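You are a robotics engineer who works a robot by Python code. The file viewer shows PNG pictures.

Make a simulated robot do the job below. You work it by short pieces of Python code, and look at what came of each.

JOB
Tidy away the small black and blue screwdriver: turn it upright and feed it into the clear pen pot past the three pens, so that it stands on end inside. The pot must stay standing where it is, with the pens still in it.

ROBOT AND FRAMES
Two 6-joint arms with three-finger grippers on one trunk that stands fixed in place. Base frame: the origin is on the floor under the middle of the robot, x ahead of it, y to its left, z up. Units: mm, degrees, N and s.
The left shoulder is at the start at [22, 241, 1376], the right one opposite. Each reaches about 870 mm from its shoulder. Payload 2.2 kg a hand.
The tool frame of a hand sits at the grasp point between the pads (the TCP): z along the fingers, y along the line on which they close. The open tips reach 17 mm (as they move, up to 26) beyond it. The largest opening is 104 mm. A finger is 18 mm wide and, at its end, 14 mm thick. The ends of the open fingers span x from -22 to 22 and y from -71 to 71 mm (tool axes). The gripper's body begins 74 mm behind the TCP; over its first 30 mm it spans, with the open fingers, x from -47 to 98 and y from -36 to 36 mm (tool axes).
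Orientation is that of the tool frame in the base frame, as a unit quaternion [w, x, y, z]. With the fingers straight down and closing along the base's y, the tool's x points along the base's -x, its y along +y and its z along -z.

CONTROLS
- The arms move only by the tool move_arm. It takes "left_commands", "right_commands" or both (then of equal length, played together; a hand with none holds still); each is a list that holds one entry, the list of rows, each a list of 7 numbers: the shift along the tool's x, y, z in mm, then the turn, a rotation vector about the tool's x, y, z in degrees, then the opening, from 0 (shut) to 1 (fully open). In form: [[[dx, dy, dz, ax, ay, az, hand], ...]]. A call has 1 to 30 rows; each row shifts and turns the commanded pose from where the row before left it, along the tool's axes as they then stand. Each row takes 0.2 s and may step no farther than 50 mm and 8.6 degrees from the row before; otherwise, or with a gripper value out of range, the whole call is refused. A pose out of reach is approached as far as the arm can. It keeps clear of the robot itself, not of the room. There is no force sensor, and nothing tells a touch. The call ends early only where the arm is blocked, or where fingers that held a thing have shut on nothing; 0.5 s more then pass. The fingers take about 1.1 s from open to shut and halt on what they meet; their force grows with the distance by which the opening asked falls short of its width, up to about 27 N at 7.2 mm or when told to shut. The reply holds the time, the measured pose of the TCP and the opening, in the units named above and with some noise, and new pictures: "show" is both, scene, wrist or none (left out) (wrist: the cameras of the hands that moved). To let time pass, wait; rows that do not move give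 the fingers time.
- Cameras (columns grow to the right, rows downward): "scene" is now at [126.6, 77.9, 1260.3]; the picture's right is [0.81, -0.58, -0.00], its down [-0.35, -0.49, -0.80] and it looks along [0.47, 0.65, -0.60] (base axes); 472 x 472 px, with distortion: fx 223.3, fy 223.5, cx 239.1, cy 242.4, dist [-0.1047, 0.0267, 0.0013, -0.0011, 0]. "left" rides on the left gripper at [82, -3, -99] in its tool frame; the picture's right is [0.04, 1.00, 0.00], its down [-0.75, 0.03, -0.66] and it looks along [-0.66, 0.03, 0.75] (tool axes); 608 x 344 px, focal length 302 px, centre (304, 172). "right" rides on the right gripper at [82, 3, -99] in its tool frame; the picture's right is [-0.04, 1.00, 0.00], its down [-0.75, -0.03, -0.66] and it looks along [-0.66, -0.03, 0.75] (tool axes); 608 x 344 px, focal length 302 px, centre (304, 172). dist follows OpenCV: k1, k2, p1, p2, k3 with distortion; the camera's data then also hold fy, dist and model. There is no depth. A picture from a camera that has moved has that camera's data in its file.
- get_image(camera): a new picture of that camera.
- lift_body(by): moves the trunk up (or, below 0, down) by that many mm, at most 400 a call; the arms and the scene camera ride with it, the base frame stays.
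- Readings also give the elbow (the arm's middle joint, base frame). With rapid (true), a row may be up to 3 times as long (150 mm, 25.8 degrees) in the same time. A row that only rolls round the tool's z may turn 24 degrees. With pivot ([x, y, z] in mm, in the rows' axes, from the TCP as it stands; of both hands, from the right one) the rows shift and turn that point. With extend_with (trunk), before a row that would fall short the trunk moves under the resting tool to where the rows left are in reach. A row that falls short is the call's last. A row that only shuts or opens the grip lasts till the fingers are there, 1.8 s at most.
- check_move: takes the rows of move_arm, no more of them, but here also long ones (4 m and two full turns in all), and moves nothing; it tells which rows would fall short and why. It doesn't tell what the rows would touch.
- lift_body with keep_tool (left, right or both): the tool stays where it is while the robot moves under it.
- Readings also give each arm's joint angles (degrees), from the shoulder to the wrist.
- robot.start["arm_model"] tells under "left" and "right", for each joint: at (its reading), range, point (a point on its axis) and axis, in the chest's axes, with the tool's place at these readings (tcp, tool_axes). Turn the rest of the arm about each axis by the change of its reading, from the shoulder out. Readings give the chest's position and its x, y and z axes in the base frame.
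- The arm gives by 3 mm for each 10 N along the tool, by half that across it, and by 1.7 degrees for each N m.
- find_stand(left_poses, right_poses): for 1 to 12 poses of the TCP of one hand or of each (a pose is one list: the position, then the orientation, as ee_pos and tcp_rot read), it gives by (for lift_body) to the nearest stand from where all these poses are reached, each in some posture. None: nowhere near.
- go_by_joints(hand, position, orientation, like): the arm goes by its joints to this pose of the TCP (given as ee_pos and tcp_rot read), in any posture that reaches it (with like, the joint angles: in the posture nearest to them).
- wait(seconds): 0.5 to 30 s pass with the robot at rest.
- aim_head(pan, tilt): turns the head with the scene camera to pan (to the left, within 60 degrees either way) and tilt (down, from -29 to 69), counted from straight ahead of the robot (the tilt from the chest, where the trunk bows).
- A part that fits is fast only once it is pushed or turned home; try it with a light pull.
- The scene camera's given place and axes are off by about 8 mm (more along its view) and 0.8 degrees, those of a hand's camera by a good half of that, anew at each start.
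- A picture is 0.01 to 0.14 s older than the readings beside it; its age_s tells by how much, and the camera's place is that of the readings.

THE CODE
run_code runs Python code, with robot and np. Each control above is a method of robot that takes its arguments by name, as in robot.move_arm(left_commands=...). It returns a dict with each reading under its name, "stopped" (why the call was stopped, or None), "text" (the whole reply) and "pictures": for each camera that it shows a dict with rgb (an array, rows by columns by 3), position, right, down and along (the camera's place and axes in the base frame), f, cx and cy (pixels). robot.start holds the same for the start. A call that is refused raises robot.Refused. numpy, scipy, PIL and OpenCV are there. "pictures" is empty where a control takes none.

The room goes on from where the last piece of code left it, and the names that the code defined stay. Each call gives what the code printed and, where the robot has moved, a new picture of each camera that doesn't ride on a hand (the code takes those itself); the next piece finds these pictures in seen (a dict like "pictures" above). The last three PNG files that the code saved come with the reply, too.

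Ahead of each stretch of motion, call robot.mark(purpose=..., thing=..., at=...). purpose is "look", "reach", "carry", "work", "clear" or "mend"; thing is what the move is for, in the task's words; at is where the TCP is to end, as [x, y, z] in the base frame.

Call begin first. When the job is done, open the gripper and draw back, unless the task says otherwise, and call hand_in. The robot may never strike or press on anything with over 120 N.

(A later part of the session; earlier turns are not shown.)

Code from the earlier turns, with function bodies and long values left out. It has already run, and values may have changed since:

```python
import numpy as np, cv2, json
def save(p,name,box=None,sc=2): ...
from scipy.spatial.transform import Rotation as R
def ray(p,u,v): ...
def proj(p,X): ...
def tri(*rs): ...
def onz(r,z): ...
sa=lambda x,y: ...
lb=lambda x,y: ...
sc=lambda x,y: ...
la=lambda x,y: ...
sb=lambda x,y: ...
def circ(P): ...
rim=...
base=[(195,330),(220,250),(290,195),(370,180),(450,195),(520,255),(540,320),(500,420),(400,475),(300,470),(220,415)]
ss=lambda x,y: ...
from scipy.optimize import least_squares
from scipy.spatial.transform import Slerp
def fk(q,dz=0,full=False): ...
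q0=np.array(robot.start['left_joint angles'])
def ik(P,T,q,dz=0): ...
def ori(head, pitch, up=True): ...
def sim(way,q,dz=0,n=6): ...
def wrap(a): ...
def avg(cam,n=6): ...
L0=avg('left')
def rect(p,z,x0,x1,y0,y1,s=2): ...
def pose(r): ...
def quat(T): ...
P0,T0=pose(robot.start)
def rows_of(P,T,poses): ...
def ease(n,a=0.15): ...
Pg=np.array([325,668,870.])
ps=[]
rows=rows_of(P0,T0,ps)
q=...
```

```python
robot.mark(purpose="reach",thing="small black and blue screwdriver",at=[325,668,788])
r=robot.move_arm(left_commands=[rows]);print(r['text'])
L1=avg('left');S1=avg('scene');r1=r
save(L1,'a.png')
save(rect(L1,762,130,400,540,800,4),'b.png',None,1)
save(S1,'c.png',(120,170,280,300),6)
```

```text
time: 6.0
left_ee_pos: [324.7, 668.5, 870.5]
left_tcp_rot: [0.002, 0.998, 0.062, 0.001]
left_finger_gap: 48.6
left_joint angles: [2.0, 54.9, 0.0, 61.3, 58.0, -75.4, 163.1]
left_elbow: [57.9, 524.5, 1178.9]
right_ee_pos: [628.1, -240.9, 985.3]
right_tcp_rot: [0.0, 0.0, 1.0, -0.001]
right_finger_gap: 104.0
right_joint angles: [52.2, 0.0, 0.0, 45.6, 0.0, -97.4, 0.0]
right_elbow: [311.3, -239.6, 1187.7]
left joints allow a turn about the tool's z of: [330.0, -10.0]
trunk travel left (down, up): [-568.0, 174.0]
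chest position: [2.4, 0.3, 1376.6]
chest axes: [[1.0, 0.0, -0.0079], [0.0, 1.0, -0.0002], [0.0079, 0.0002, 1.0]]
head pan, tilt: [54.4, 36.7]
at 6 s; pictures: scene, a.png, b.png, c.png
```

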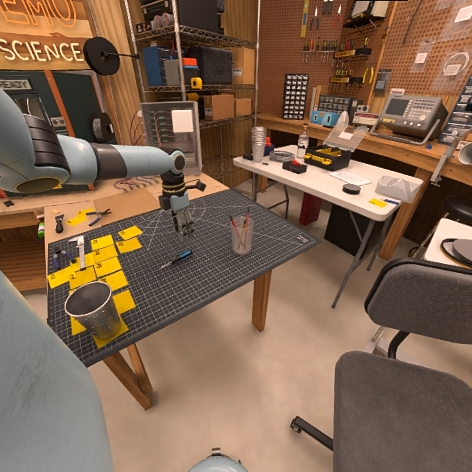

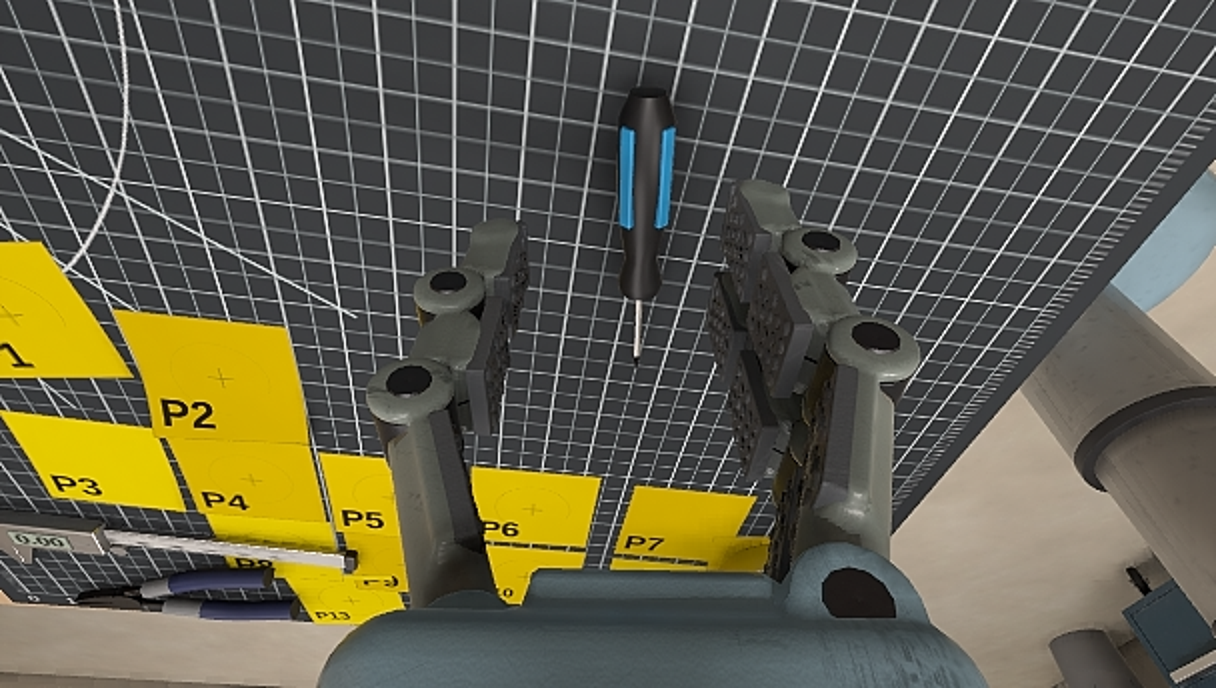

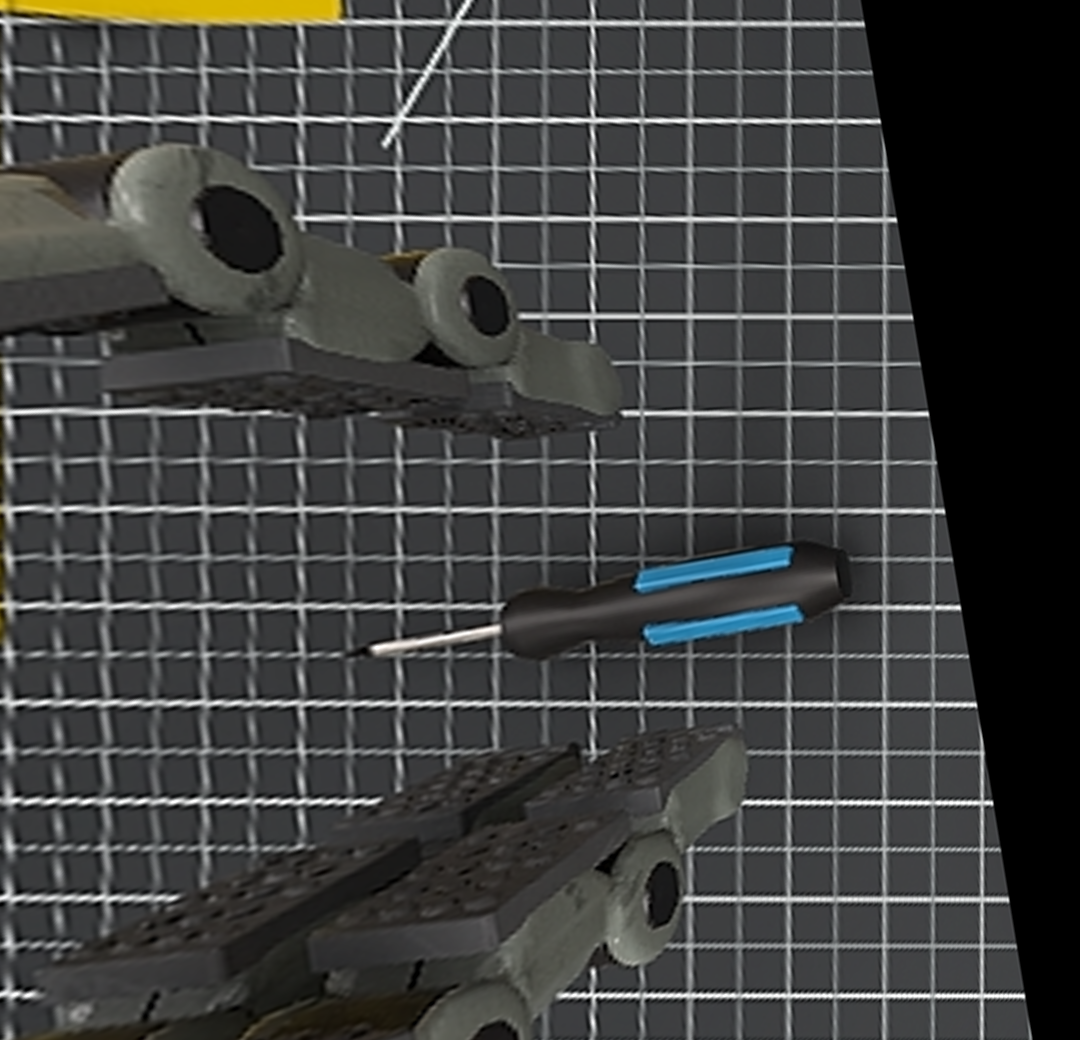

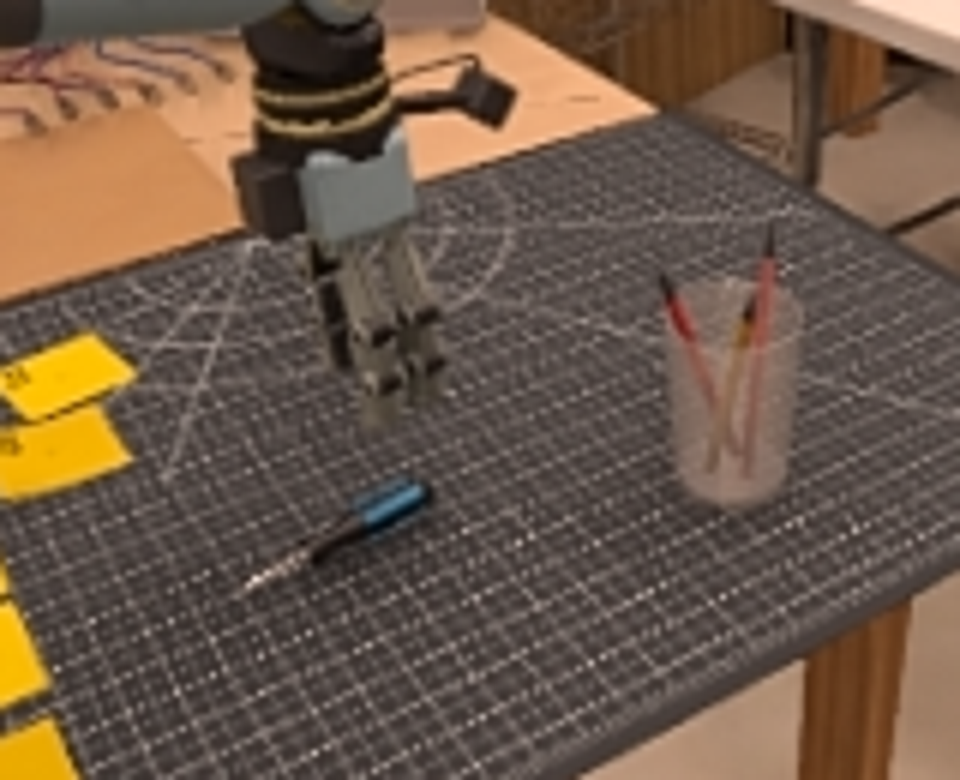

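```python
from scipy.ndimage import map_coordinates
def linepts(p,z,x0,y0,pitch,xr,yr):
    g=p['rgb'].astype(float).mean(2);sat=np.ptp(p['rgb'].astype(float),axis=2);out=[]
    offs=np.arange(-4,4.01,.2)
    for ax in(0,1):
        for i in (xr if ax==0 else yr):
            for j in np.arange(min(yr if ax==0 else xr),max(yr if ax==0 else xr),.5):
                prof=[];bad=False
                for dd in(-2,-1,0,1,2):
                    if ax==0:W=np.c_[x0+i*pitch+offs,np.full(len(offs),y0+(j+.25)*pitch+dd),np.full(len(offs),z)]
                    else:W=np.c_[np.full(len(offs),x0+(j+.25)*pitch+dd),y0+i*pitch+offs,np.full(len(offs),z)]
                    uv=proj(p,W)
                    if dd==0:W0=W
                    if uv.min()<2 or uv[:,0].max()>605 or uv[:,1].max()>341:bad=True;break
                    if map_coordinates(sat,uv.T[::-1],order=1).max()>22:bad=True;break
                    prof.append(map_coordinates(g,uv.T[::-1]-.5,order=1))
                if bad:continue
                pr=np.mean(prof,0);k=pr.argmax();b=np.median(pr)
                if pr[k]-b<55 or k<8 or k>32 or max(pr[0],pr[-1])>85 or min(pr[0],pr[-1])<45:continue
                w=np.clip(pr-(b+pr[k])/2,0,None);Wc=(W0*w[:,None]).sum(0)/w.sum()
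                out.append((ax,i,*proj(p,Wc)[0]))
    return np.array(out)
# index 0 in y: first line of the grid
A0=linepts(L0,762,300+484/2.4,900-1015/2.4,24.55,range(-6,8),range(0,18))
A1=linepts(L1,762,130+594/4,800-996/4,24.33,range(-5,5),range(-3,15))
print(len(A0),len(A1))
P1,T1=pose(r1)
camT=T0.T@np.c_[L0['right'],L0['down'],L0['along']];camP=T0.T@(L0['position']-P0)
print(camP,T1.T@(L1['position']-P1))
def corr(p,T,x):
    q=dict(p);q['position']=p['position']+T@x[:3]
    Rr=T@R.from_rotvec(np.radians(x[3:6])).as_matrix()@T.T
    for k in('right','down','along'):q[k]=Rr@p[k]
    return q
def pix2plane(p,uv,z):
    d=p['along']+np.outer((uv[:,0]-p['cx'])/p['f'],p['right'])+np.outer((uv[:,1]-p['cy'])/p['f'],p['down'])
    return p['position']+d*((z-p['position'][2])/d[:,2])[:,None]
np.set_printoptions(precision=2)
for nm,p,T,A in(('L0',L0,T0,A0),('L1',L1,T1,A1)):
    def f(x):
        W=pix2plane(corr(p,T,np.r_[0,0,0,x[:3]]),A[:,2:],762)
        return np.where(A[:,0]==0,W[:,0]-x[3],W[:,1]-x[4])-A[:,1]*x[5]
    s=least_squares(f,[0,0,0,400,500,24.5],loss='soft_l1',f_scale=.2)
    print(nm,s.x,round(s.x[5],3),np.median(abs(s.fun)),p['position'])
save(L1,'a.png',(220,30,420,200),6)
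```

```text
498 368
[ 81.8  -1.3 -99.5] [  83.1   -2.7 -100.5]
L0 [ -0.2    0.2   -0.06 500.59 479.37  24.62] 24.621 0.1392838971036845 [ 304.6  515.2 1094.6]
L1 [ -0.19   0.14  -0.1  278.62 549.82  24.29] 24.292 0.10519157772881016 [406.6 681.9 971.1]
at 6 s; pictures: a.png
```

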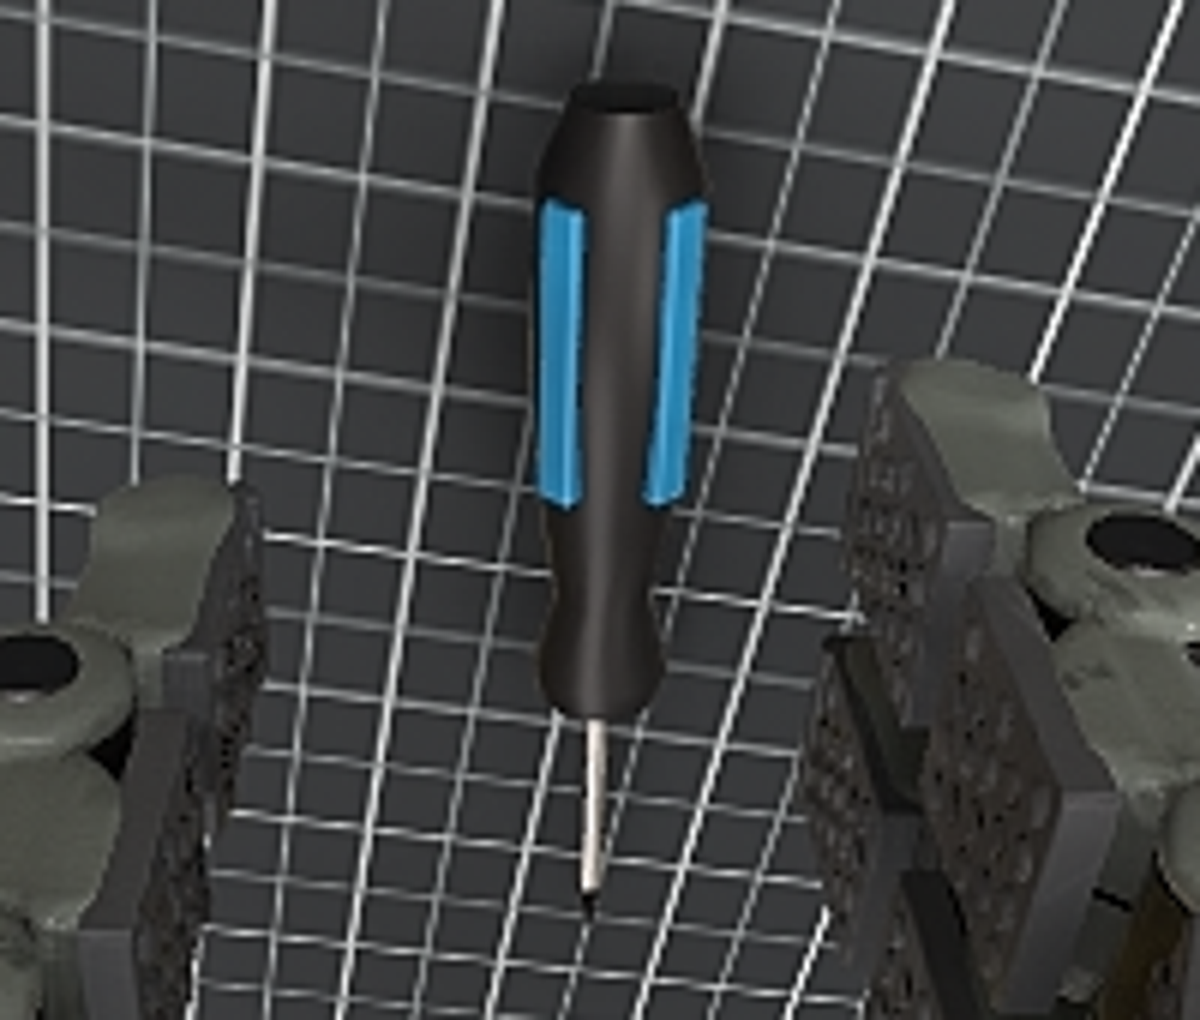

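```python
rotc=np.array([-.2,.17,-.08])
CT={'position':np.array([82,-2.5,-99.5])+[3,-5.2,0],'f':302.2,'cx':304.,'cy':172.}
Rr=R.from_rotvec(np.radians(rotc)).as_matrix()@camT
CT['right'],CT['down'],CT['along']=Rr.T
for nm,obs in(('open tip',[(186.9,116.3),(445.4,102.1),(427.9,147.1)]),('48 tip',[(260.5,110.3),(368,91.3),(358,136.7)]),
   ('open padcorner',[(130+470/8,100+378/8),(400+330/7,85+303/7),(400+190/7,85+645/7)]),
   ('48 padcorner',[(220+205/6,30+655/6),(220+946/6,30+525/6),(220+885/6,30+812/6)])):
    f=lambda x:(proj(CT,[(x[0],x[3]-x[1],x[2]),(x[0]+13,x[3]+x[1],x[2]),(x[0]-13,x[3]+x[1],x[2])])-obs).ravel()
    s=least_squares(f,[9,30,20,0]);print(nm,s.x,s.fun)
    for (u,v),xx in zip(obs,(9,22,-4)):
        o,d=ray(CT,u,v);print('    ',o+d*(xx-o[0])/d[0])
cx=np.r_[3,-5.2,0,rotc]
L0c=corr(L0,T0,cx);L1c=corr(L1,T1,cx)
l1=lambda x,y:ray(L1c,220+x/6,30+y/6)
for n,q_,z in[('end',(625,97),762),('wideL',(535,205),762),('wideR',(707,205),762),('blue2L',(542,490),761),('blue2R',(682,490),761),('collarL',(537,660),760),('collarR',(667,660),760),('shaft',(597,715),760),('tip',(587,922),759)]:
    print(n,onz(l1(*q_),z))
```

```text
open tip [ 7.29 61.19 28.8   0.42] [-0.02  0.6  -0.12 -0.33  0.16 -0.29]
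     [  9.   -59.72  26.52]
     [22.   59.71 25.07]
     [-4.   60.14 26.1 ]
48 tip [ 8.61 25.69 34.47 -0.1 ] [-0.03  0.89 -0.58 -0.51  0.68 -0.37]
     [  9.   -25.76  34.65]
     [22.   25.59 33.1 ]
     [-4.   25.05 33.5 ]
open padcorner [ 9.21 52.01  2.2   0.06] [ 0.02 -0.53  0.08  0.27 -0.11  0.27]
     [  9.   -51.96   2.11]
     [22.   52.31  2.72]
     [-4.   52.33  2.61]
48 padcorner [ 7.61 26.37 11.53  0.16] [ 0.   -0.09  0.39  0.13 -0.45 -0.05]
     [  9.   -25.86   9.47]
     [22.   25.66  9.22]
     [-4.   26.23  9.79]
end [343.75 661.07 762.  ]
wideL [330.08 668.88 762.  ]
wideR [333.33 649.1  762.  ]
blue2L [292.87 661.28 761.  ]
blue2R [295.81 643.22 761.  ]
collarL [265.65 657.03 760.  ]
collarR [268.58 638.93 760.  ]
shaft [257.58 646.78 760.  ]
tip [216.37 640.04 759.  ]
at 6 s; pictures: none, as the robot has not moved
```

```python
cx=np.r_[3,-5.2,-8.7,rotc];CT['position']=np.array([82,-2.5,-99.5])+cx[:3]
L0c=corr(L0,T0,cx);L1c=corr(L1,T1,cx)
Pc,Tc=ps[-1][0],ps[-1][1]
Pg=np.array([325,658,789.]);Tg=ori(9.4,90)
sl=Slerp([0,1],R.from_matrix([Tc,Tg]))
ps=[]
for u in ease(8,.35):
    w=min(1,1-(1-u)**2);p=Pc+(Pg-Pc)*w;p[2]=Pc[2]+(Pg[2]-Pc[2])*u
    ps.append((p,sl(w).as_matrix(),0.45-0.07*u))
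robot.mark(purpose="reach",thing="small black and blue screwdriver",at=Pg.tolist())
r=robot.move_arm(left_commands=[rows_of(Pc,Tc,ps)]);print(r['text'][:330])
r2=r;L2=avg('left');S2=avg('scene');P2,T2=pose(r2);L2c=corr(L2,T2,cx)
im=cv2.resize(L2['rgb'],None,fx=2,fy=2,interpolation=cv2.INTER_CUBIC)
for uv in proj(L2c,[(343.8,661.1,770.7),(216.4,640,767.7)]):cv2.circle(im,tuple((uv*2).astype(int).tolist()),4,(255,0,0),1)
save(im,'a.png',None,1);save(S2,'c.png',(120,170,280,300),6)
```

```text
time: 8.7
left_ee_pos: [324.0, 659.0, 789.1]
left_tcp_rot: [0.0, 0.996, 0.084, -0.002]
left_finger_gap: 40.3
left_joint angles: [11.9, 44.4, 0.0, 42.5, 47.8, -67.8, 155.7]
left_elbow: [98.7, 483.5, 1141.8]
right_ee_pos: [627.4, -240.9, 985.7]
right_tcp_rot: [-0.001, 0.0, 1.0, -0.001]
right_finger_gap: 104.0
right_joint angles: [
at 9 s; pictures: scene, a.png, c.png
```

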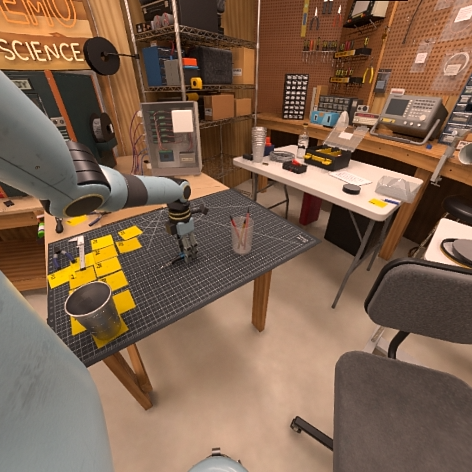

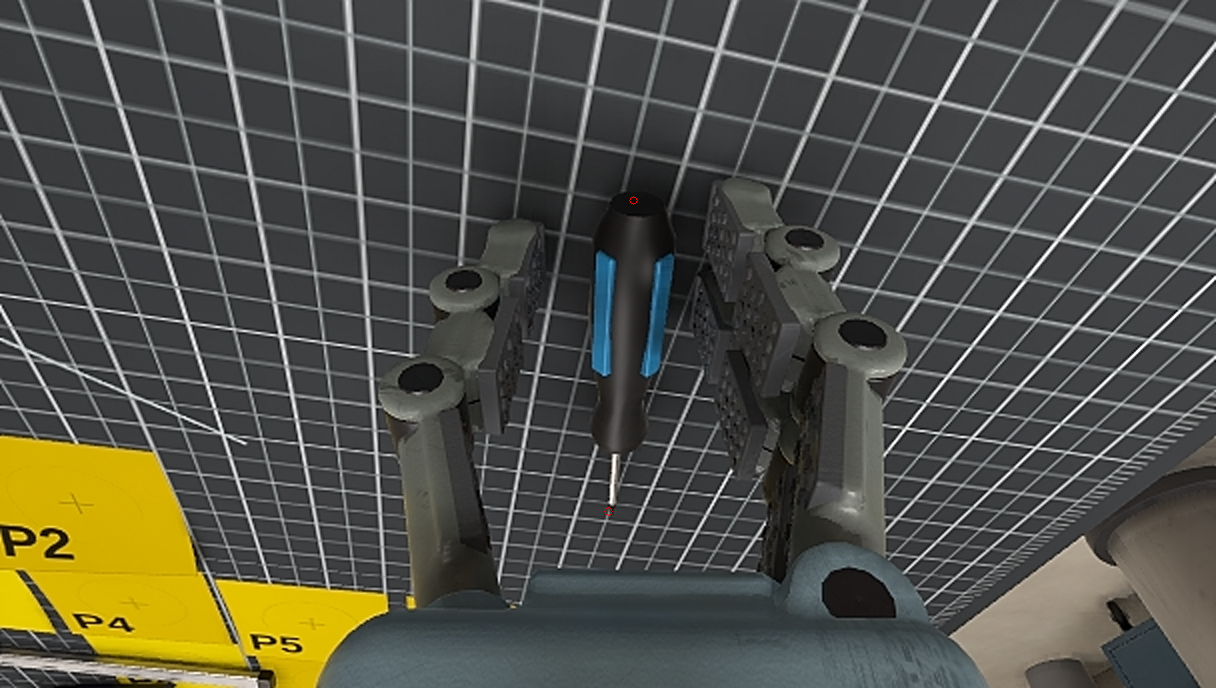

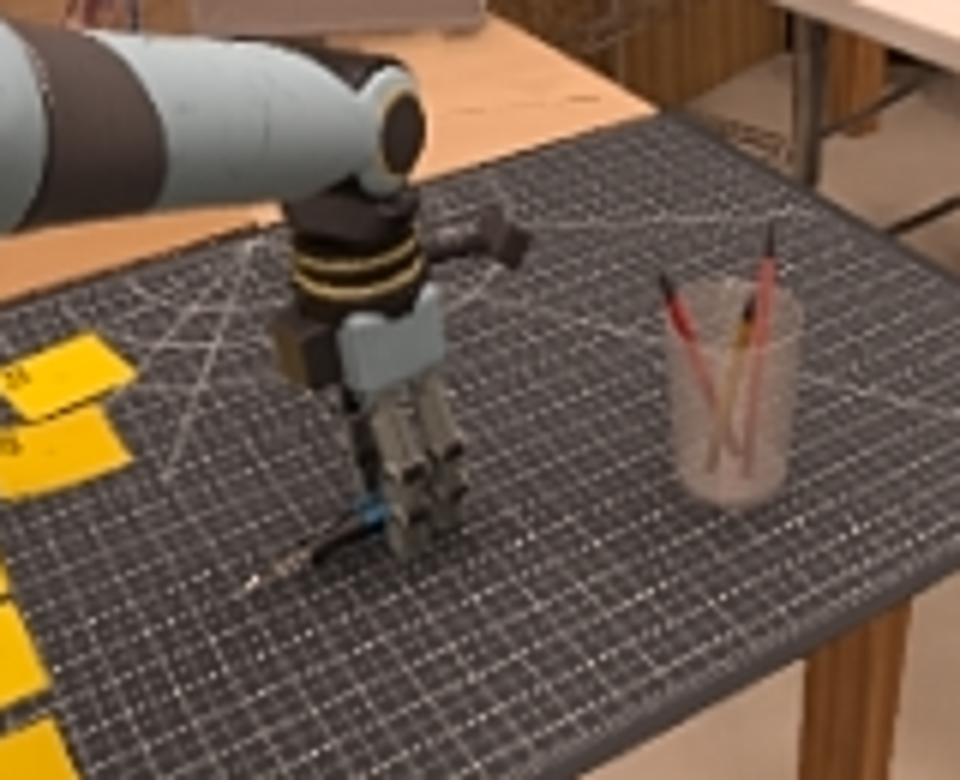

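```python
A2=linepts(L2c,760.7,275.3,549.3,25.4,range(-4,5),range(-1,10))
def f(x):
    W=pix2plane(corr(L2c,T2,np.r_[0,0,0,x[:3]]),A2[:,2:],x[5])
    return np.where(A2[:,0]==0,W[:,0]-x[3],W[:,1]-x[4])-A2[:,1]*25.4
s=least_squares(f,[0,0,0,275,549,760],loss='soft_l1',f_scale=.2);print(len(A2),s.x)
if abs(s.x[5]-760.7)<2:
    robot.mark(purpose="reach",thing="small black and blue screwdriver",at=Pg.tolist())
    r=robot.move_arm(left_commands=[[[0,0,0,0,0,0,0]]]);print(r['text'][:330])
    r3=r;L3=avg('left');P3,T3=pose(r3)
    save(L3,'a.png',(200,60,430,290),5)
```

```text
216 [  0.06   0.03   0.05 274.13 548.34 759.92]
time: 9.4
left_ee_pos: [324.2, 659.2, 789.6]
left_tcp_rot: [0.0, 0.996, 0.084, -0.002]
left_finger_gap: 19.1
left_joint angles: [12.0, 44.5, 0.0, 42.5, 47.8, -67.9, 155.7]
left_elbow: [101.2, 485.6, 1142.5]
right_ee_pos: [627.3, -240.9, 985.7]
right_tcp_rot: [-0.001, 0.0, 1.0, -0.001]
right_finger_gap: 104.0
right_joint angles:
at 9 s; pictures: scene, a.png
```

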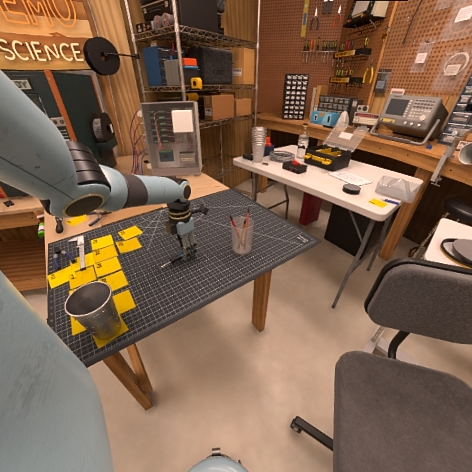

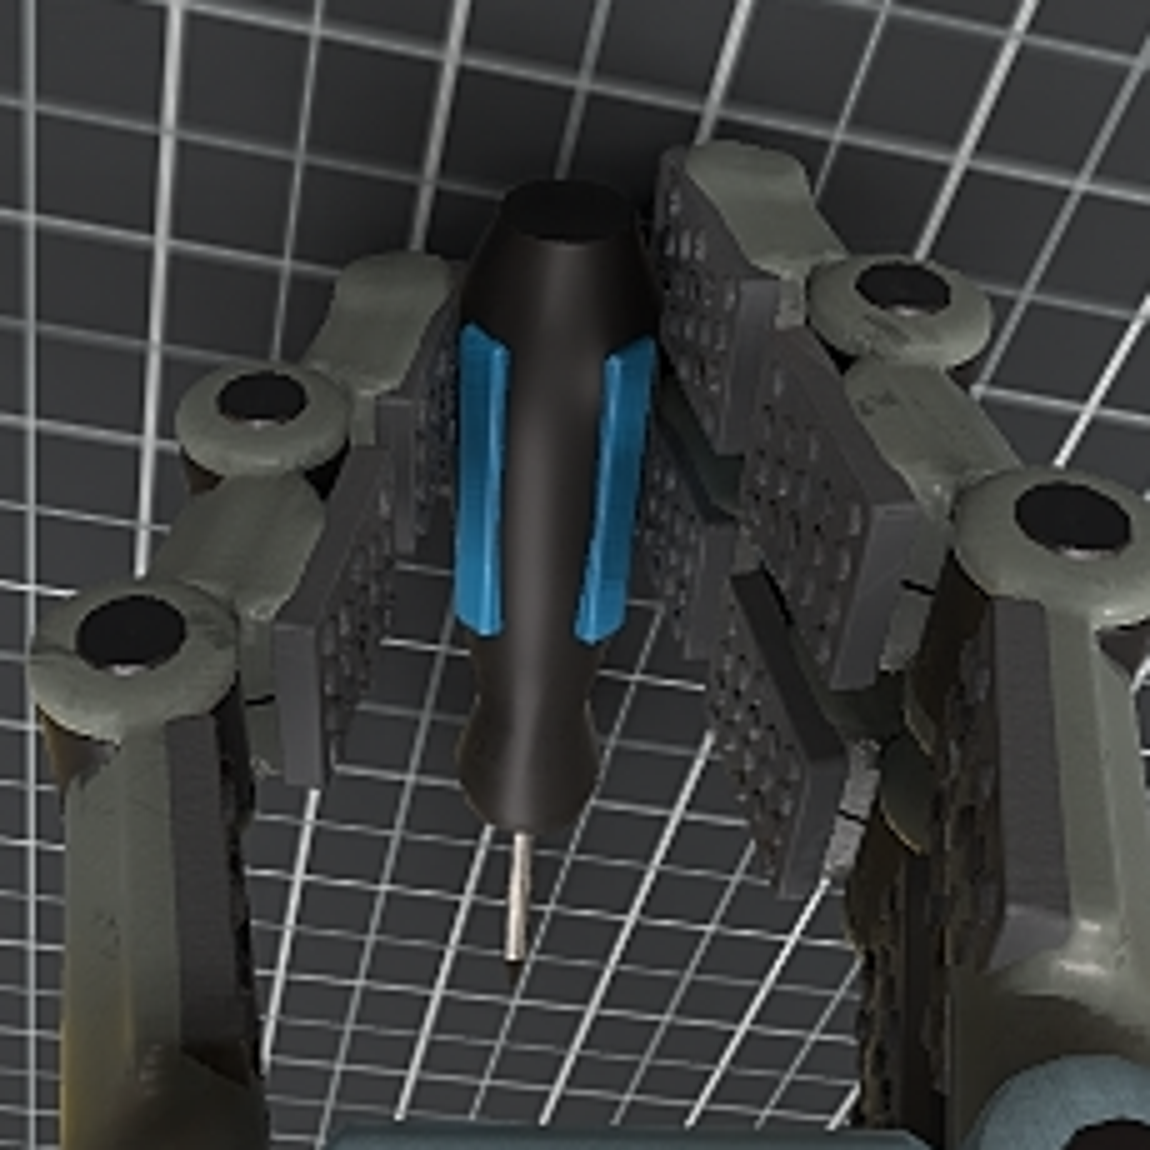

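```python
ZT=760.3
la=lambda x,y: ray(L0c,300+x/7,70+y/7)
lb=lambda x,y: ray(L0c,x/2,y/2)
l1b=lambda x,y: ray(L1c,x/2,y/2)
W=[onz(lb(513,484),ZT),onz(lb(1150,497),ZT),onz(lb(570,452),ZT),onz(l1b(356,316),ZT),onz(l1b(287,327),ZT),onz(l1b(113,310),ZT),onz(l1b(309,444),ZT),
   np.array([343.8,661.1,770.5]),np.array([257.6,646.8,768.5]),
   P1+T1@[13,31,25],P1+T1@[-13,31,25],P0+T0@[0,-64,16],P0+T0@[13,64,16],P0+T0@[-13,64,16]]
U=[(120+1198/6,150+548/6),(120+680/6,150+228/6),(120+1093/6,150+532/6),(120+167/6,170+478/6),(120+132/6,170+458/6),(120+105/6,170+410/6),(120+20/6,170+499/6),
   (150+830/20,240+230/20),(150+400/20,240+452/20),
   (120+425/6,170+405/6),(120+378/6,170+422/6),(120+690/6,150+425/6),(120+510/6,150+320/6),(120+560/6,150+305/6)]
W=np.array(W);U=np.array(U)
f=lambda x:np.r_[(proj(corr(S1,np.eye(3),x),W)-U).ravel()/.7,x[:3]/8,x[3:]/.8]
s=least_squares(f,np.zeros(6),loss='soft_l1');sx=s.x;print(sx,s.fun[:-6].reshape(-1,2).T*.7)
S1c=corr(S1,np.eye(3),sx)
sb=lambda x,y: ray(S1c,220+x/16,195+y/16)
for z in [865,870,875,880]:
    print(z,circ([onz(la(*q),z) for q in rim])[:2],circ([onz(sb(*q),z) for q in [(175,450),(250,520),(370,538),(470,515),(540,440),(500,375),(350,345)]])[:2])
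for z in [762,765]:print(z,circ([onz(la(*q),z) for q in base])[:2])
for n,a,b in[('pink tip',(555,1090),(458,190)),('pink cone',(512,965),(450,288)),('pink bot',(293,335),(392,875)),('yel tip',(222,815),(410,385)),('yel cone',(250,722),(392,455)),('yel bot',(398,280),(293,860)),('red tip',(652,665),(160,390)),('red cone',(605,615),(200,445)),('red bot',(370,350),(365,815))]:
    print(n,tri(la(*a),sb(*b)))
save(S1,'b.png',(220,195,265,265),16)
save(L0,'a.png',(300,70,430,240),7)
```

```text
[ 2.38 -6.6  -0.13 -0.03 -0.    0.28] [[ 1.15 -2.01 -0.38  0.63  0.78 -0.61 -4.09  0.26  0.11  0.29  1.17 -0.17
  -0.2  -0.36]
 [ 0.08  0.27  0.36  0.03  0.07 -1.35  1.3  -0.6   0.47 -0.99 -0.6   0.68
  -0.08 -0.04]]
865 (array([505.4, 582.3]), np.float64(37.72900599928946)) (array([508.79, 588.56]), np.float64(38.74518627810192))
870 (array([501.12, 580.78]), np.float64(36.937377673670646)) (array([503.98, 582.01]), np.float64(38.25494721214601))
875 (array([496.85, 579.27]), np.float64(36.145749348038834)) (array([499.18, 575.47]), np.float64(37.764708146193385))
880 (array([492.57, 577.75]), np.float64(35.35412102242279)) (array([494.37, 568.92]), np.float64(37.27446908022389))
762 (array([501.56, 581.9 ]), np.float64(31.86944086543149))
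765 (array([499.81, 581.27]), np.float64(31.58931100138726))
pink tip (array([539.44, 596.72, 909.01]), [1.2110905572754647, 1.211090557275672])
pink cone (array([535.17, 593.19, 888.74]), [1.1823355641305728, 1.182335564130405])
pink bot (array([503.51, 568.48, 761.54]), [1.3165151729908429, 1.3165151729909195])
yel tip (array([487.86, 543.39, 906.48]), [0.21994532989325594, 0.21994532989320476])
yel cone (array([487.68, 548.5 , 888.17]), [0.15805569887812326, 0.15805569887808854])
yel bot (array([490.18, 586.28, 761.29]), [0.14757485508817825, 0.14757485508805315])
red tip (array([470.65, 599.94, 887.45]), [4.212337898176422, 4.21233789817624])
red cone (array([477.89, 598.75, 870.67]), [2.3859539627120405, 2.385953962712049])
red bot (array([503.72, 581.49, 768.89]), [3.0303780297958083, 3.030378029795801])
at 9 s; pictures: b.png, a.png
```

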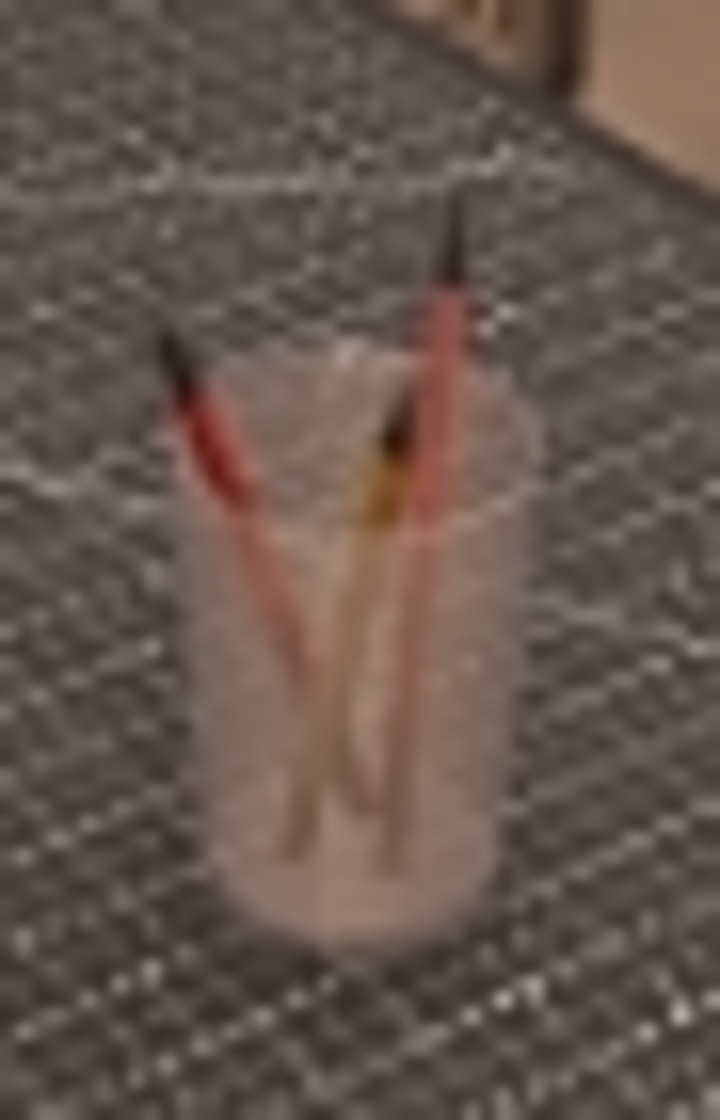

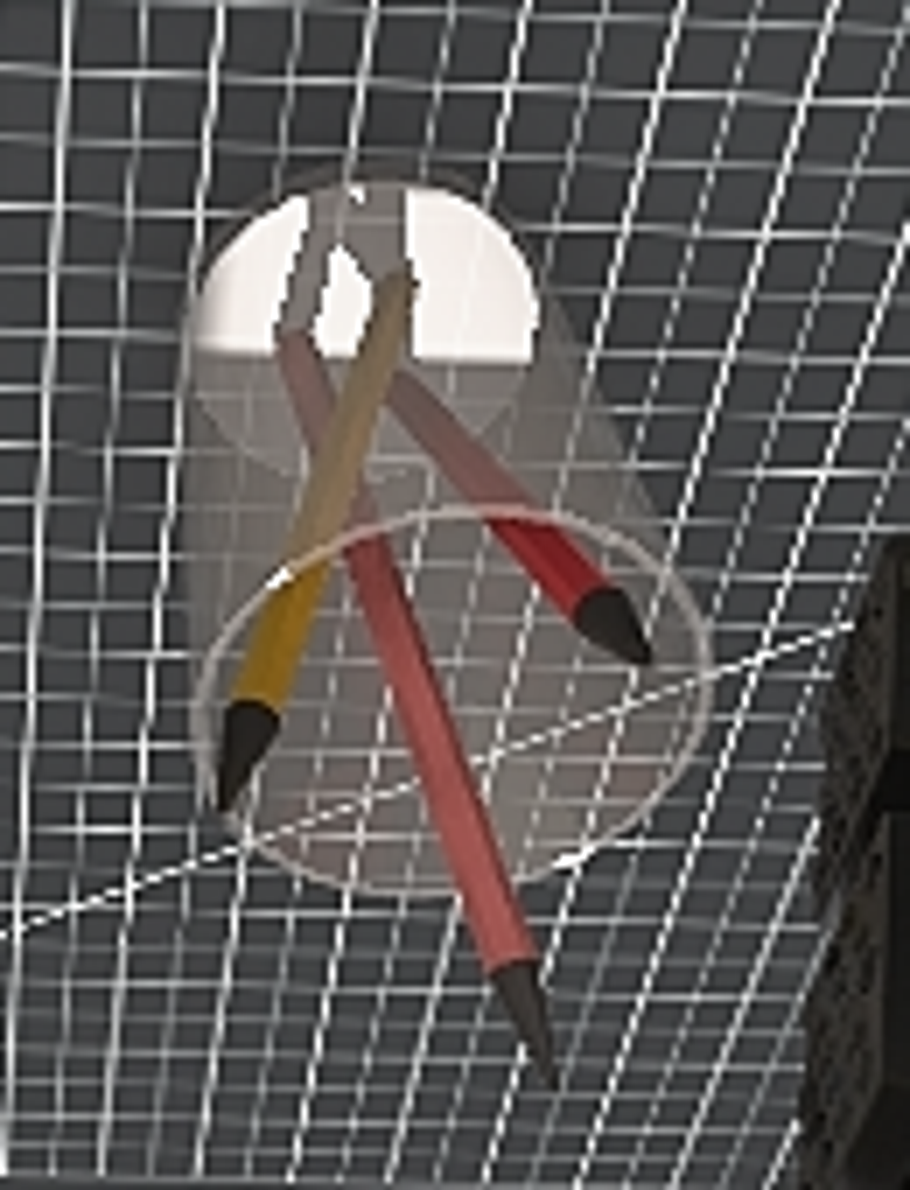

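```python
print(tri(la(652,665),sb(163,322)),tri(la(605,615),sb(188,402)))
l3=lambda x,y:ray(CT,200+x/5,60+y/5)
def onx(r,x):o,d=r;return o+d*(x-o[0])/d[0]
for n,q_,x in[('s tip',(465,260),9),('s pad',(410,403),9),('s pad2',(315,625),9),('s h1',(261,398),10),('s h1o',(177,420),7),('s h2',(130,632),10),('s h2o',(30,660),7),('s prox',(210,720),9),('s prox2',(225,1050),9),
 ('u tip',(665,152),22),('u pad',(742,282),22),('u pad2',(872,510),22),('u h1',(903,288),23),('u h1o',(990,315),20),('u h2',(1072,517),23),('u prox',(992,597),22)]:
    print(n,onx(l3(*q_),x))
print('end',onz(l3(565,210),19),'tip',onz(l3(513,995),21),'shaft',onz(l3(522,825),20.5))
pens={'pink':(np.array([503.5,568.5,762]),np.array([539.4,596.7,909])),'yel':(np.array([490.2,586.3,762]),np.array([487.9,543.4,906.5])),'red':(np.array([506,580,762]),tri(la(652,665),sb(163,322))[0])}
PC=np.array([501.3,581.3])
def penpts():
    out=[]
    for a,b in pens.values():
        Ln=np.linalg.norm(b-a)
        for s_ in np.linspace(0,Ln,60):out.append([*(a+(b-a)*s_/Ln),min(4.2,.7+3.5*(Ln-s_)/19)])
    return np.array(out)
PP=penpts()
sx_=np.linspace(-110,19.5,50);sr=np.interp(sx_,[-110,-68,-67,-58,-48,-30,5,19.5],[1.5,1.5,6,9,7,9.5,10.5,6])
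def clear(P,T,gap=19):
    Sd=P+np.c_[sx_,0*sx_,20+0*sx_]@T.T
    d1=(np.linalg.norm(Sd[:,None]-PP[None,:,:3],axis=2)-sr[:,None]-PP[None,:,3]).min()
    m=Sd[:,2]<872
    d2=(np.interp(Sd[m,2],[762,870],[31,36])-np.linalg.norm(Sd[m,:2]-PC,axis=1)-sr[m]).min() if m.any() else 50
    Q=(PP[:,:3]-P)@T;d3=99
    inn=np.interp(Q[:,2],[-75,-35,-26,0,26],[19,21,15,10.5,9.5])+(gap-19)/2;out=np.interp(Q[:,2],[-75,-30,-3,10,26],[38,37,30,26,22])+(gap-19)/2
    for sg,hw in((-1,10),(1,23)):
        dy=np.maximum(inn-sg*Q[:,1],sg*Q[:,1]-out);dx=abs(Q[:,0])-hw;dz=Q[:,2]-26
        D=np.c_[dx,dy,dz];d=np.linalg.norm(np.clip(D,0,None),axis=1)+np.minimum(D.max(1),0)-PP[:,3];d3=min(d3,d.min())
    return np.array([d1,d2,d3])
from scipy.optimize import minimize
for h in(15,22,30,37,45,52):
  for st in((505,599),(509,563)):
    def mk(x):
        T=ori(h,x[2])@R.from_euler('z',x[3],degrees=True).as_matrix();return np.array([x[0],x[1],901])-T[:,2]*20,T
    def c(x):
        P,T=mk(x);return -min(clear(P+T[:,0]*k,T).min() for k in(0,15,30,45))+.02*(x[2]**2+x[3]**2)
    s=minimize(c,[*st,0,0],method='Nelder-Mead',options=dict(initial_simplex=np.r_[[[*st,0,0]],np.array([*st,0,0])+np.eye(4)*3],maxiter=250))
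    P,T=mk(s.x);print(h,s.x,clear(P,T),ik(P,T,[0,27,0,64,80,28,135])[0])
```

```text
(array([463.52, 593.73, 904.36]), [0.8947535662965737, 0.894753566296591]) (array([469.99, 593.74, 884.47]), [0.20305944244608218, 0.20305944244609106])
s tip [ 9.   -9.55 25.41]
s pad [  9.   -13.74   0.37]
s pad2 [  9.   -19.17 -28.03]
s h1 [ 10.   -26.41  -1.03]
s h1o [  7.   -33.98  -0.49]
s h2 [ 10.   -31.97 -30.34]
s h2o [  7.   -39.49 -30.42]
s prox [  9.   -25.31 -37.67]
s prox2 [  9.   -20.74 -62.46]
u tip [22.    8.99 23.96]
u pad [22.   13.55  0.58]
u pad2 [ 22.    18.97 -28.95]
u h1 [23.   26.33 -1.2 ]
u h1o [20.   34.51  0.08]
u h2 [ 23.    31.95 -30.29]
u prox [ 22.    25.1  -37.41]
end [18.25 -0.3  19.  ] tip [-112.87   -0.01   21.  ] shaft [-72.44  -0.39  20.5 ]
15 [501.79 600.27   1.68  -1.63] [8.  8.7 8. ] [ -1.99  33.16   0.    55.77  27.18  29.24 192.07]
15 [511.85 558.12   1.     4.07] [3.37 3.37 3.37] [ -3.03  29.45   0.    61.27  32.63  27.1  176.98]
22 [498.44 603.03   1.03  -3.97] [6.91 6.88 6.88] [ -2.59  31.02   0.    58.82  44.98  28.48 176.27]
22 [510.2  559.51   0.87   3.01] [4.67 4.67 4.67] [ -3.11  26.98   0.    63.92  50.76  27.12 158.86]
30 [497.19 604.1    3.31  -0.59] [5.96 4.28 4.28] [ -3.11  29.06   0.    64.22  70.35  27.47 147.07]
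30 [512.58 563.62   3.78   1.76] [6.56 6.56 6.56] [ -2.4   24.87   0.    67.81  75.66  27.21 134.44]
37 [490.15 603.62   0.31  -2.41] [3.69 2.94 2.94] [ -1.44  25.59   0.    62.72  74.65  34.9  142.33]
37 [513.26 568.56   5.38  -0.65] [7.62 7.62 7.62] [ -0.6   22.77   0.    68.79  89.6   31.45 122.  ]
45 [509.59 572.74  -4.46  10.32] [ 4.79 19.62  4.83] [  6.25  17.75   0.    54.91  70.66  45.52 126.2 ]
45 [511.81 573.78   6.48  -3.67] [8.41 8.59 8.41] [  2.12  20.26   0.    68.18  97.66  38.2  115.9 ]
52 [510.9  573.95   4.9    3.77] [ 5.64 16.23  8.37] [  5.83  17.18   0.    64.07  95.47  45.33 108.73]
52 [505.98 572.38   2.83  -6.26] [7.66 7.66 7.66] [  5.52  16.76   0.    62.93  91.1   46.37 122.61]
at 9 s; pictures: none, as the robot has not moved
```

```python
np.set_printoptions(precision=1,linewidth=200)
Ti=ori(40,3);Pi=np.array([512,568,901.])-Ti[:,2]*20
print(clear(Pi,Ti))
q=ik(Pi,Ti,[0,27,0,64,80,28,135])[0]
for k in range(0,141,20):
    P=Pi+Ti[:,0]*k;q,e=ik(P,Ti,q);print(P,q,clear(P,Ti))
Ppre=P;qpre=q
qg=np.array(r3['left_joint angles'])
Pl=Pg+[0,0,90];ql=ik(Pl,Tg,qg)[0];print(ql)
for u in np.linspace(0,1,13):
    qq=ql+(qpre-ql)*u;P,T=fk(qq);print(qq,P,'tip',P+T@[-112,0,21],clear(P,T)[[0,2]])
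```

```text
[4.3 8.6 8.3]
[496.7 555.2 902. ] [  1.   20.9   0.   66.1  85.1  35.5 124.3] [4.3 8.6 8.3]
[497.5 555.8 922. ] [ -0.6  22.2   0.   71.5  92.   35.5 117.6] [8.5 9.7 8.8]
[498.3 556.5 942. ] [ -1.9  23.6   0.   76.3  98.5  35.9 111.4] [13.1 15.2 15.7]
[499.1 557.2 962. ] [ -3.   25.1   0.   80.8 104.7  36.7 105.7] [16.4 16.3 34. ]
[499.9 557.9 981.9] [ -3.8  26.7   0.   84.9 110.4  37.9 100.6] [19.9 17.3 53.5]
[ 500.7  558.5 1001.9] [ -4.5  28.4   0.   88.7 115.8  39.4  95.9] [24.3 50.  73.2]
[ 501.5  559.2 1021.9] [ -5.   30.2   0.   92.2 120.7  41.1  91.9] [31.7 50.  93.1]
[ 502.3  559.9 1041.9] [ -5.3  32.1   0.   95.5 125.3  43.   88.3] [41.3 50.  99. ]
[  0.   55.8   0.   65.1  58.5 -76.  168.4]
[  0.   55.8   0.   65.1  58.5 -76.  168.4] [325. 658. 879.] tip [214.5 639.7 858. ] [135.1  99. ]
[ -0.4  53.8   0.   67.7  64.  -66.  161.7] [373.9 624.9 874.8] tip [268.9 617.7 831.2] [73.1 67.3]
[ -0.9  51.8   0.   70.2  69.6 -56.1 155.1] [419.6 592.8 881.3] tip [326.  592.7 816.3] [16.6 21.2]
[ -1.3  49.9   0.   72.7  75.2 -46.2 148.4] [460.1 564.2 897.3] tip [382.7 567.6 813.7] [ 0.5 -5.6]
[ -1.7  47.9   0.   75.3  80.7 -36.3 141.7] [494.3 541.1 920.3] tip [435.7 545.7 822.7] [-4.   8.8]
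[ -2.2  45.9   0.   77.8  86.3 -26.4 135. ] [521.  524.9 947.8] tip [482.2 529.3 840.7] [17.7 39.2]
[ -2.6  44.    0.   80.3  91.9 -16.5 128.3] [539.9 516.2 976.5] tip [519.9 520.4 864.4] [40.1 70.7]
[ -3.1  42.    0.   82.9  97.4  -6.6 121.7] [ 550.7  514.8 1003.6] tip [547.  519.5 889.8] [59.7 96.4]
[ -3.5  40.    0.   85.4 103.    3.3 115. ] [ 553.8  519.6 1026.3] tip [562.6 525.8 912.8] [70.9 99. ]
[ -4.   38.    0.   87.9 108.6  13.2 108.3] [ 549.7  528.9 1042.4] tip [566.4 537.2 930. ] [67. 99.]
[ -4.4  36.1   0.   90.5 114.1  23.1 101.6] [ 539.2  540.4 1050.6] tip [558.8 550.7 938.8] [57.1 99. ]
[ -4.9  34.1   0.   93.  119.7  33.1  95. ] [ 523.1  551.5 1050.3] tip [540.9 562.7 938.3] [44.4 99. ]
[ -5.3  32.1   0.   95.5 125.3  43.   88.3] [ 502.3  559.9 1041.9] tip [513.9 569.6 928.9] [41.3 99. ]
at 9 s; pictures: none, as the robot has not moved
```

```python
def ikpos(P,q):
    q=q.copy()
    def f(x):
        q[[0,1,3]]=x;return fk(q)[0]-P
    s=least_squares(f,q[[0,1,3]].copy());q[[0,1,3]]=s.x;return q
qg=ik(Pg,Tg,qg)[0]
B=np.array([Pg,Pg+[0,0,150],[400,615,1050],Ppre])
n=28;ps=[];q=qg.copy();qf=qg.copy();qs=[]
for u in ease(n,.15):
    P=(1-u)**3*B[0]+3*u*(1-u)**2*B[1]+3*u*u*(1-u)*B[2]+u**3*B[3]
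    qf=ik(Pg+[0,0,60*np.tanh((P[2]-Pg[2])/60)],Tg,qf)[0]
    v=max(0,(u-.04)/.96);a=.15;w=(v*v/(2*a) if v<a else v-a/2)/(1-a/2)
    q[4:]=qf[4:]*(1-w)+qpre[4:]*w
    q=ikpos(P,q);T=fk(q)[1];ps.append((P,T,0));qs.append(q.copy())
    print(q,P,'tip',P+T@[-112,0,21],clear(P,T)[[0,2]],'hd',np.degrees(np.arctan2(T[0,1],-T[1,1])).round(),'roll',np.degrees(np.arcsin(T[2,1])).round())
rows=rows_of(Pg,Tg,ps);ra=np.array(rows)
print(np.linalg.norm(ra[:,:3],axis=1),np.linalg.norm(ra[:,3:6],axis=1))
c=robot.check_move(left_commands=[rows]);print(c)
```

```text
[ 11.7  44.4   0.   43.1  47.9 -67.8 155.9] [325.  658.  791.2] tip [214.5 639.7 770.2] [154.1  99. ] hd 9.0 roll 0.0
[ 10.4  45.2   0.   45.5  48.6 -68.7 157.1] [325.1 657.9 798. ] tip [214.6 639.7 776.9] [154.5  99. ] hd 9.0 roll -0.0
[  8.5  46.5   0.   49.1  49.7 -70.  158.8] [325.5 657.7 809. ] tip [214.9 640.1 787.8] [154.2  99. ] hd 9.0 roll -0.0
[  5.3  48.6   0.   54.7  51.6 -70.7 160.3] [326.4 657.2 824.2] tip [215.7 643.2 801.4] [148.1  99. ] hd 7.0 roll -1.0
[  0.6  51.6   0.   61.7  54.3 -69.5 160.4] [328.3 656.1 842. ] tip [217.6 651.1 815.2] [139.4  99. ] hd 3.0 roll -2.0
[ -4.7  55.1   0.   68.1  57.5 -66.2 158.8] [330.8 654.7 859.3] tip [221.8 662.  827.2] [129.6  99. ] hd -3.0 roll -4.0
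[-10.1  59.2   0.   73.7  61.3 -61.2 155.9] [334.1 652.8 876. ] tip [228.7 674.4 838.4] [119.7  99. ] hd -10.0 roll -6.0
[-15.2  63.5   0.   78.   64.9 -55.9 152.6] [338.1 650.5 892.2] tip [238.1 685.7 850.5] [111.1  99. ] hd -16.0 roll -8.0
[-19.9  68.    0.   81.5  68.4 -50.4 149.1] [342.8 647.9 907.7] tip [249.2 695.6 863.3] [103.  99.] hd -23.0 roll -10.0
[-24.5  72.8   0.   84.3  71.9 -45.  145.6] [348.1 644.9 922.6] tip [262.1 704.2 877. ] [95.8 98. ] hd -29.0 roll -13.0
[-29.2  78.1   0.   86.6  75.3 -39.5 142.1] [354.  641.6 936.7] tip [276.4 711.8 891.7] [90.6 92.8] hd -35.0 roll -15.0
[-34.4  84.3   0.   88.5  78.7 -34.  138.5] [360.5 637.9 950.2] tip [292.4 718.9 908. ] [87.2 89.8] hd -43.0 roll -18.0
[-41.6  93.6   0.   90.1  82.  -28.4 134.9] [367.6 633.9 962.9] tip [311.9 727.6 929.6] [85.9 89.3] hd -53.0 roll -19.0
[-48.3 102.2   0.   90.   85.4 -22.9 131.3] [375.3 629.6 974.7] tip [332.6 732.3 949.7] [85.6 87.1] hd -63.0 roll -20.0
[-46.8  99.5   0.   89.5  88.8 -17.4 127.7] [383.5 625.  985.8] tip [343.2 725.5 950.1] [85.9 87.3] hd -60.0 roll -24.0
[-45.4  96.6   0.   89.4  92.1 -11.8 124.1] [392.2 620.2 995.9] tip [355.1 717.9 950.6] [87.3 88.6] hd -56.0 roll -28.0
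[-44.   93.6   0.   89.7  95.5  -6.3 120.5] [ 401.5  615.  1005.2] tip [368.2 709.7 951.1] [89.4 90.6] hd -51.0 roll -32.0
[-42.6  90.5   0.   90.4  98.8  -0.8 116.8] [ 411.2  609.6 1013.5] tip [382.2 701.  951.8] [92.3 89.3] hd -45.0 roll -36.0
[-41.3  87.3   0.   91.5 102.1   4.8 113.2] [ 421.4  604.  1020.8] tip [396.8 692.  952.7] [92.6 86.3] hd -38.0 roll -39.0
[-40.   84.1   0.   93.1 105.5  10.3 109.6] [ 432.   598.2 1027.2] tip [411.6 682.7 953.5] [90.  85.7] hd -30.0 roll -41.0
[-38.8  81.    0.   95.  108.8  15.8 106. ] [ 443.   592.1 1032.4] tip [426.5 673.3 954.2] [86.1 88.3] hd -21.0 roll -42.0
[-42.4  85.5   0.   97.  112.2  21.4 102.4] [ 454.4  585.9 1036.6] tip [441.4 672.9 964.1] [89.4 92.4] hd -23.0 roll -46.0
[-50.6  97.7   0.   97.  115.5  26.9  98.8] [ 466.2  579.5 1039.7] tip [459.1 679.1 984.9] [100.3  97. ] hd -39.0 roll -53.0
[-55.6 104.9   0.   96.8 118.9  32.4  95.2] [ 478.3  572.9 1041.6] tip [476.7 678.4 998.7] [108.7  99. ] hd -49.0 roll -58.0
[-59.2 109.9   0.   96.4 121.7  37.   92.2] [ 488.7  567.2 1042.2] tip [ 491.3  676.1 1008.6] [112.7  99. ] hd -58.0 roll -61.0
[-61.7 113.2   0.   96.  123.7  40.3  90. ] [ 496.2  563.2 1042.2] tip [ 501.7  673.7 1015.2] [112.6  99. ] hd -64.0 roll -63.0
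[-63.1 115.2   0.   95.7 124.9  42.3  88.7] [ 500.8  560.7 1042. ] tip [ 507.9  672.1 1019. ] [112.7  99. ] hd -68.0 roll -64.0
[-63.6 115.8   0.   95.5 125.3  43.   88.3] [ 502.3  559.9 1041.9] tip [ 510.   671.5 1020.2] [112.8  99. ] hd -70.0 roll -65.0
[ 2.2  6.7 11.1 15.2 17.9 17.5 17.2 16.8 16.4 16.1 15.7 15.4 15.1 14.8 14.5 14.3 14.  13.9 13.7 13.7 13.6 13.7 13.8 13.9 11.8  8.6  5.2  1.7] [ 0.   0.   0.3  2.   4.9  6.8  7.9  7.6  7.2  7.   6.9  7.4 10.2  9.1  7.4  7.5  7.5  7.5  7.4  7.2  7.   4.5 12.6  7.3  5.4  3.7  2.2  0.7]
{'stopped': None, 'text': "left hand would fall short: row 13, 14, 15, 16, 17, 18, 19, 20, 21, 22, 23, 24, 25, 26, 27, 28 (row 13: the arm can't take that pose from this posture; short by 8.0 mm and 5.0 degrees; another posture of the arm reaches the last pose; with extend_with the robot looks for a place from which the rows are in reach)", 'left hand would fall short': "row 13, 14, 15, 16, 17, 18, 19, 20, 21, 22, 23, 24, 25, 26, 27, 28 (row 13: the arm can't take that pose from this posture; short by 8.0 mm and 5.0 degrees; another posture of the arm reaches the last pose; with extend_with the robot looks for a place from which the rows are in reach)", 'pictures': {}}
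at 9 s; pictures: scene
```

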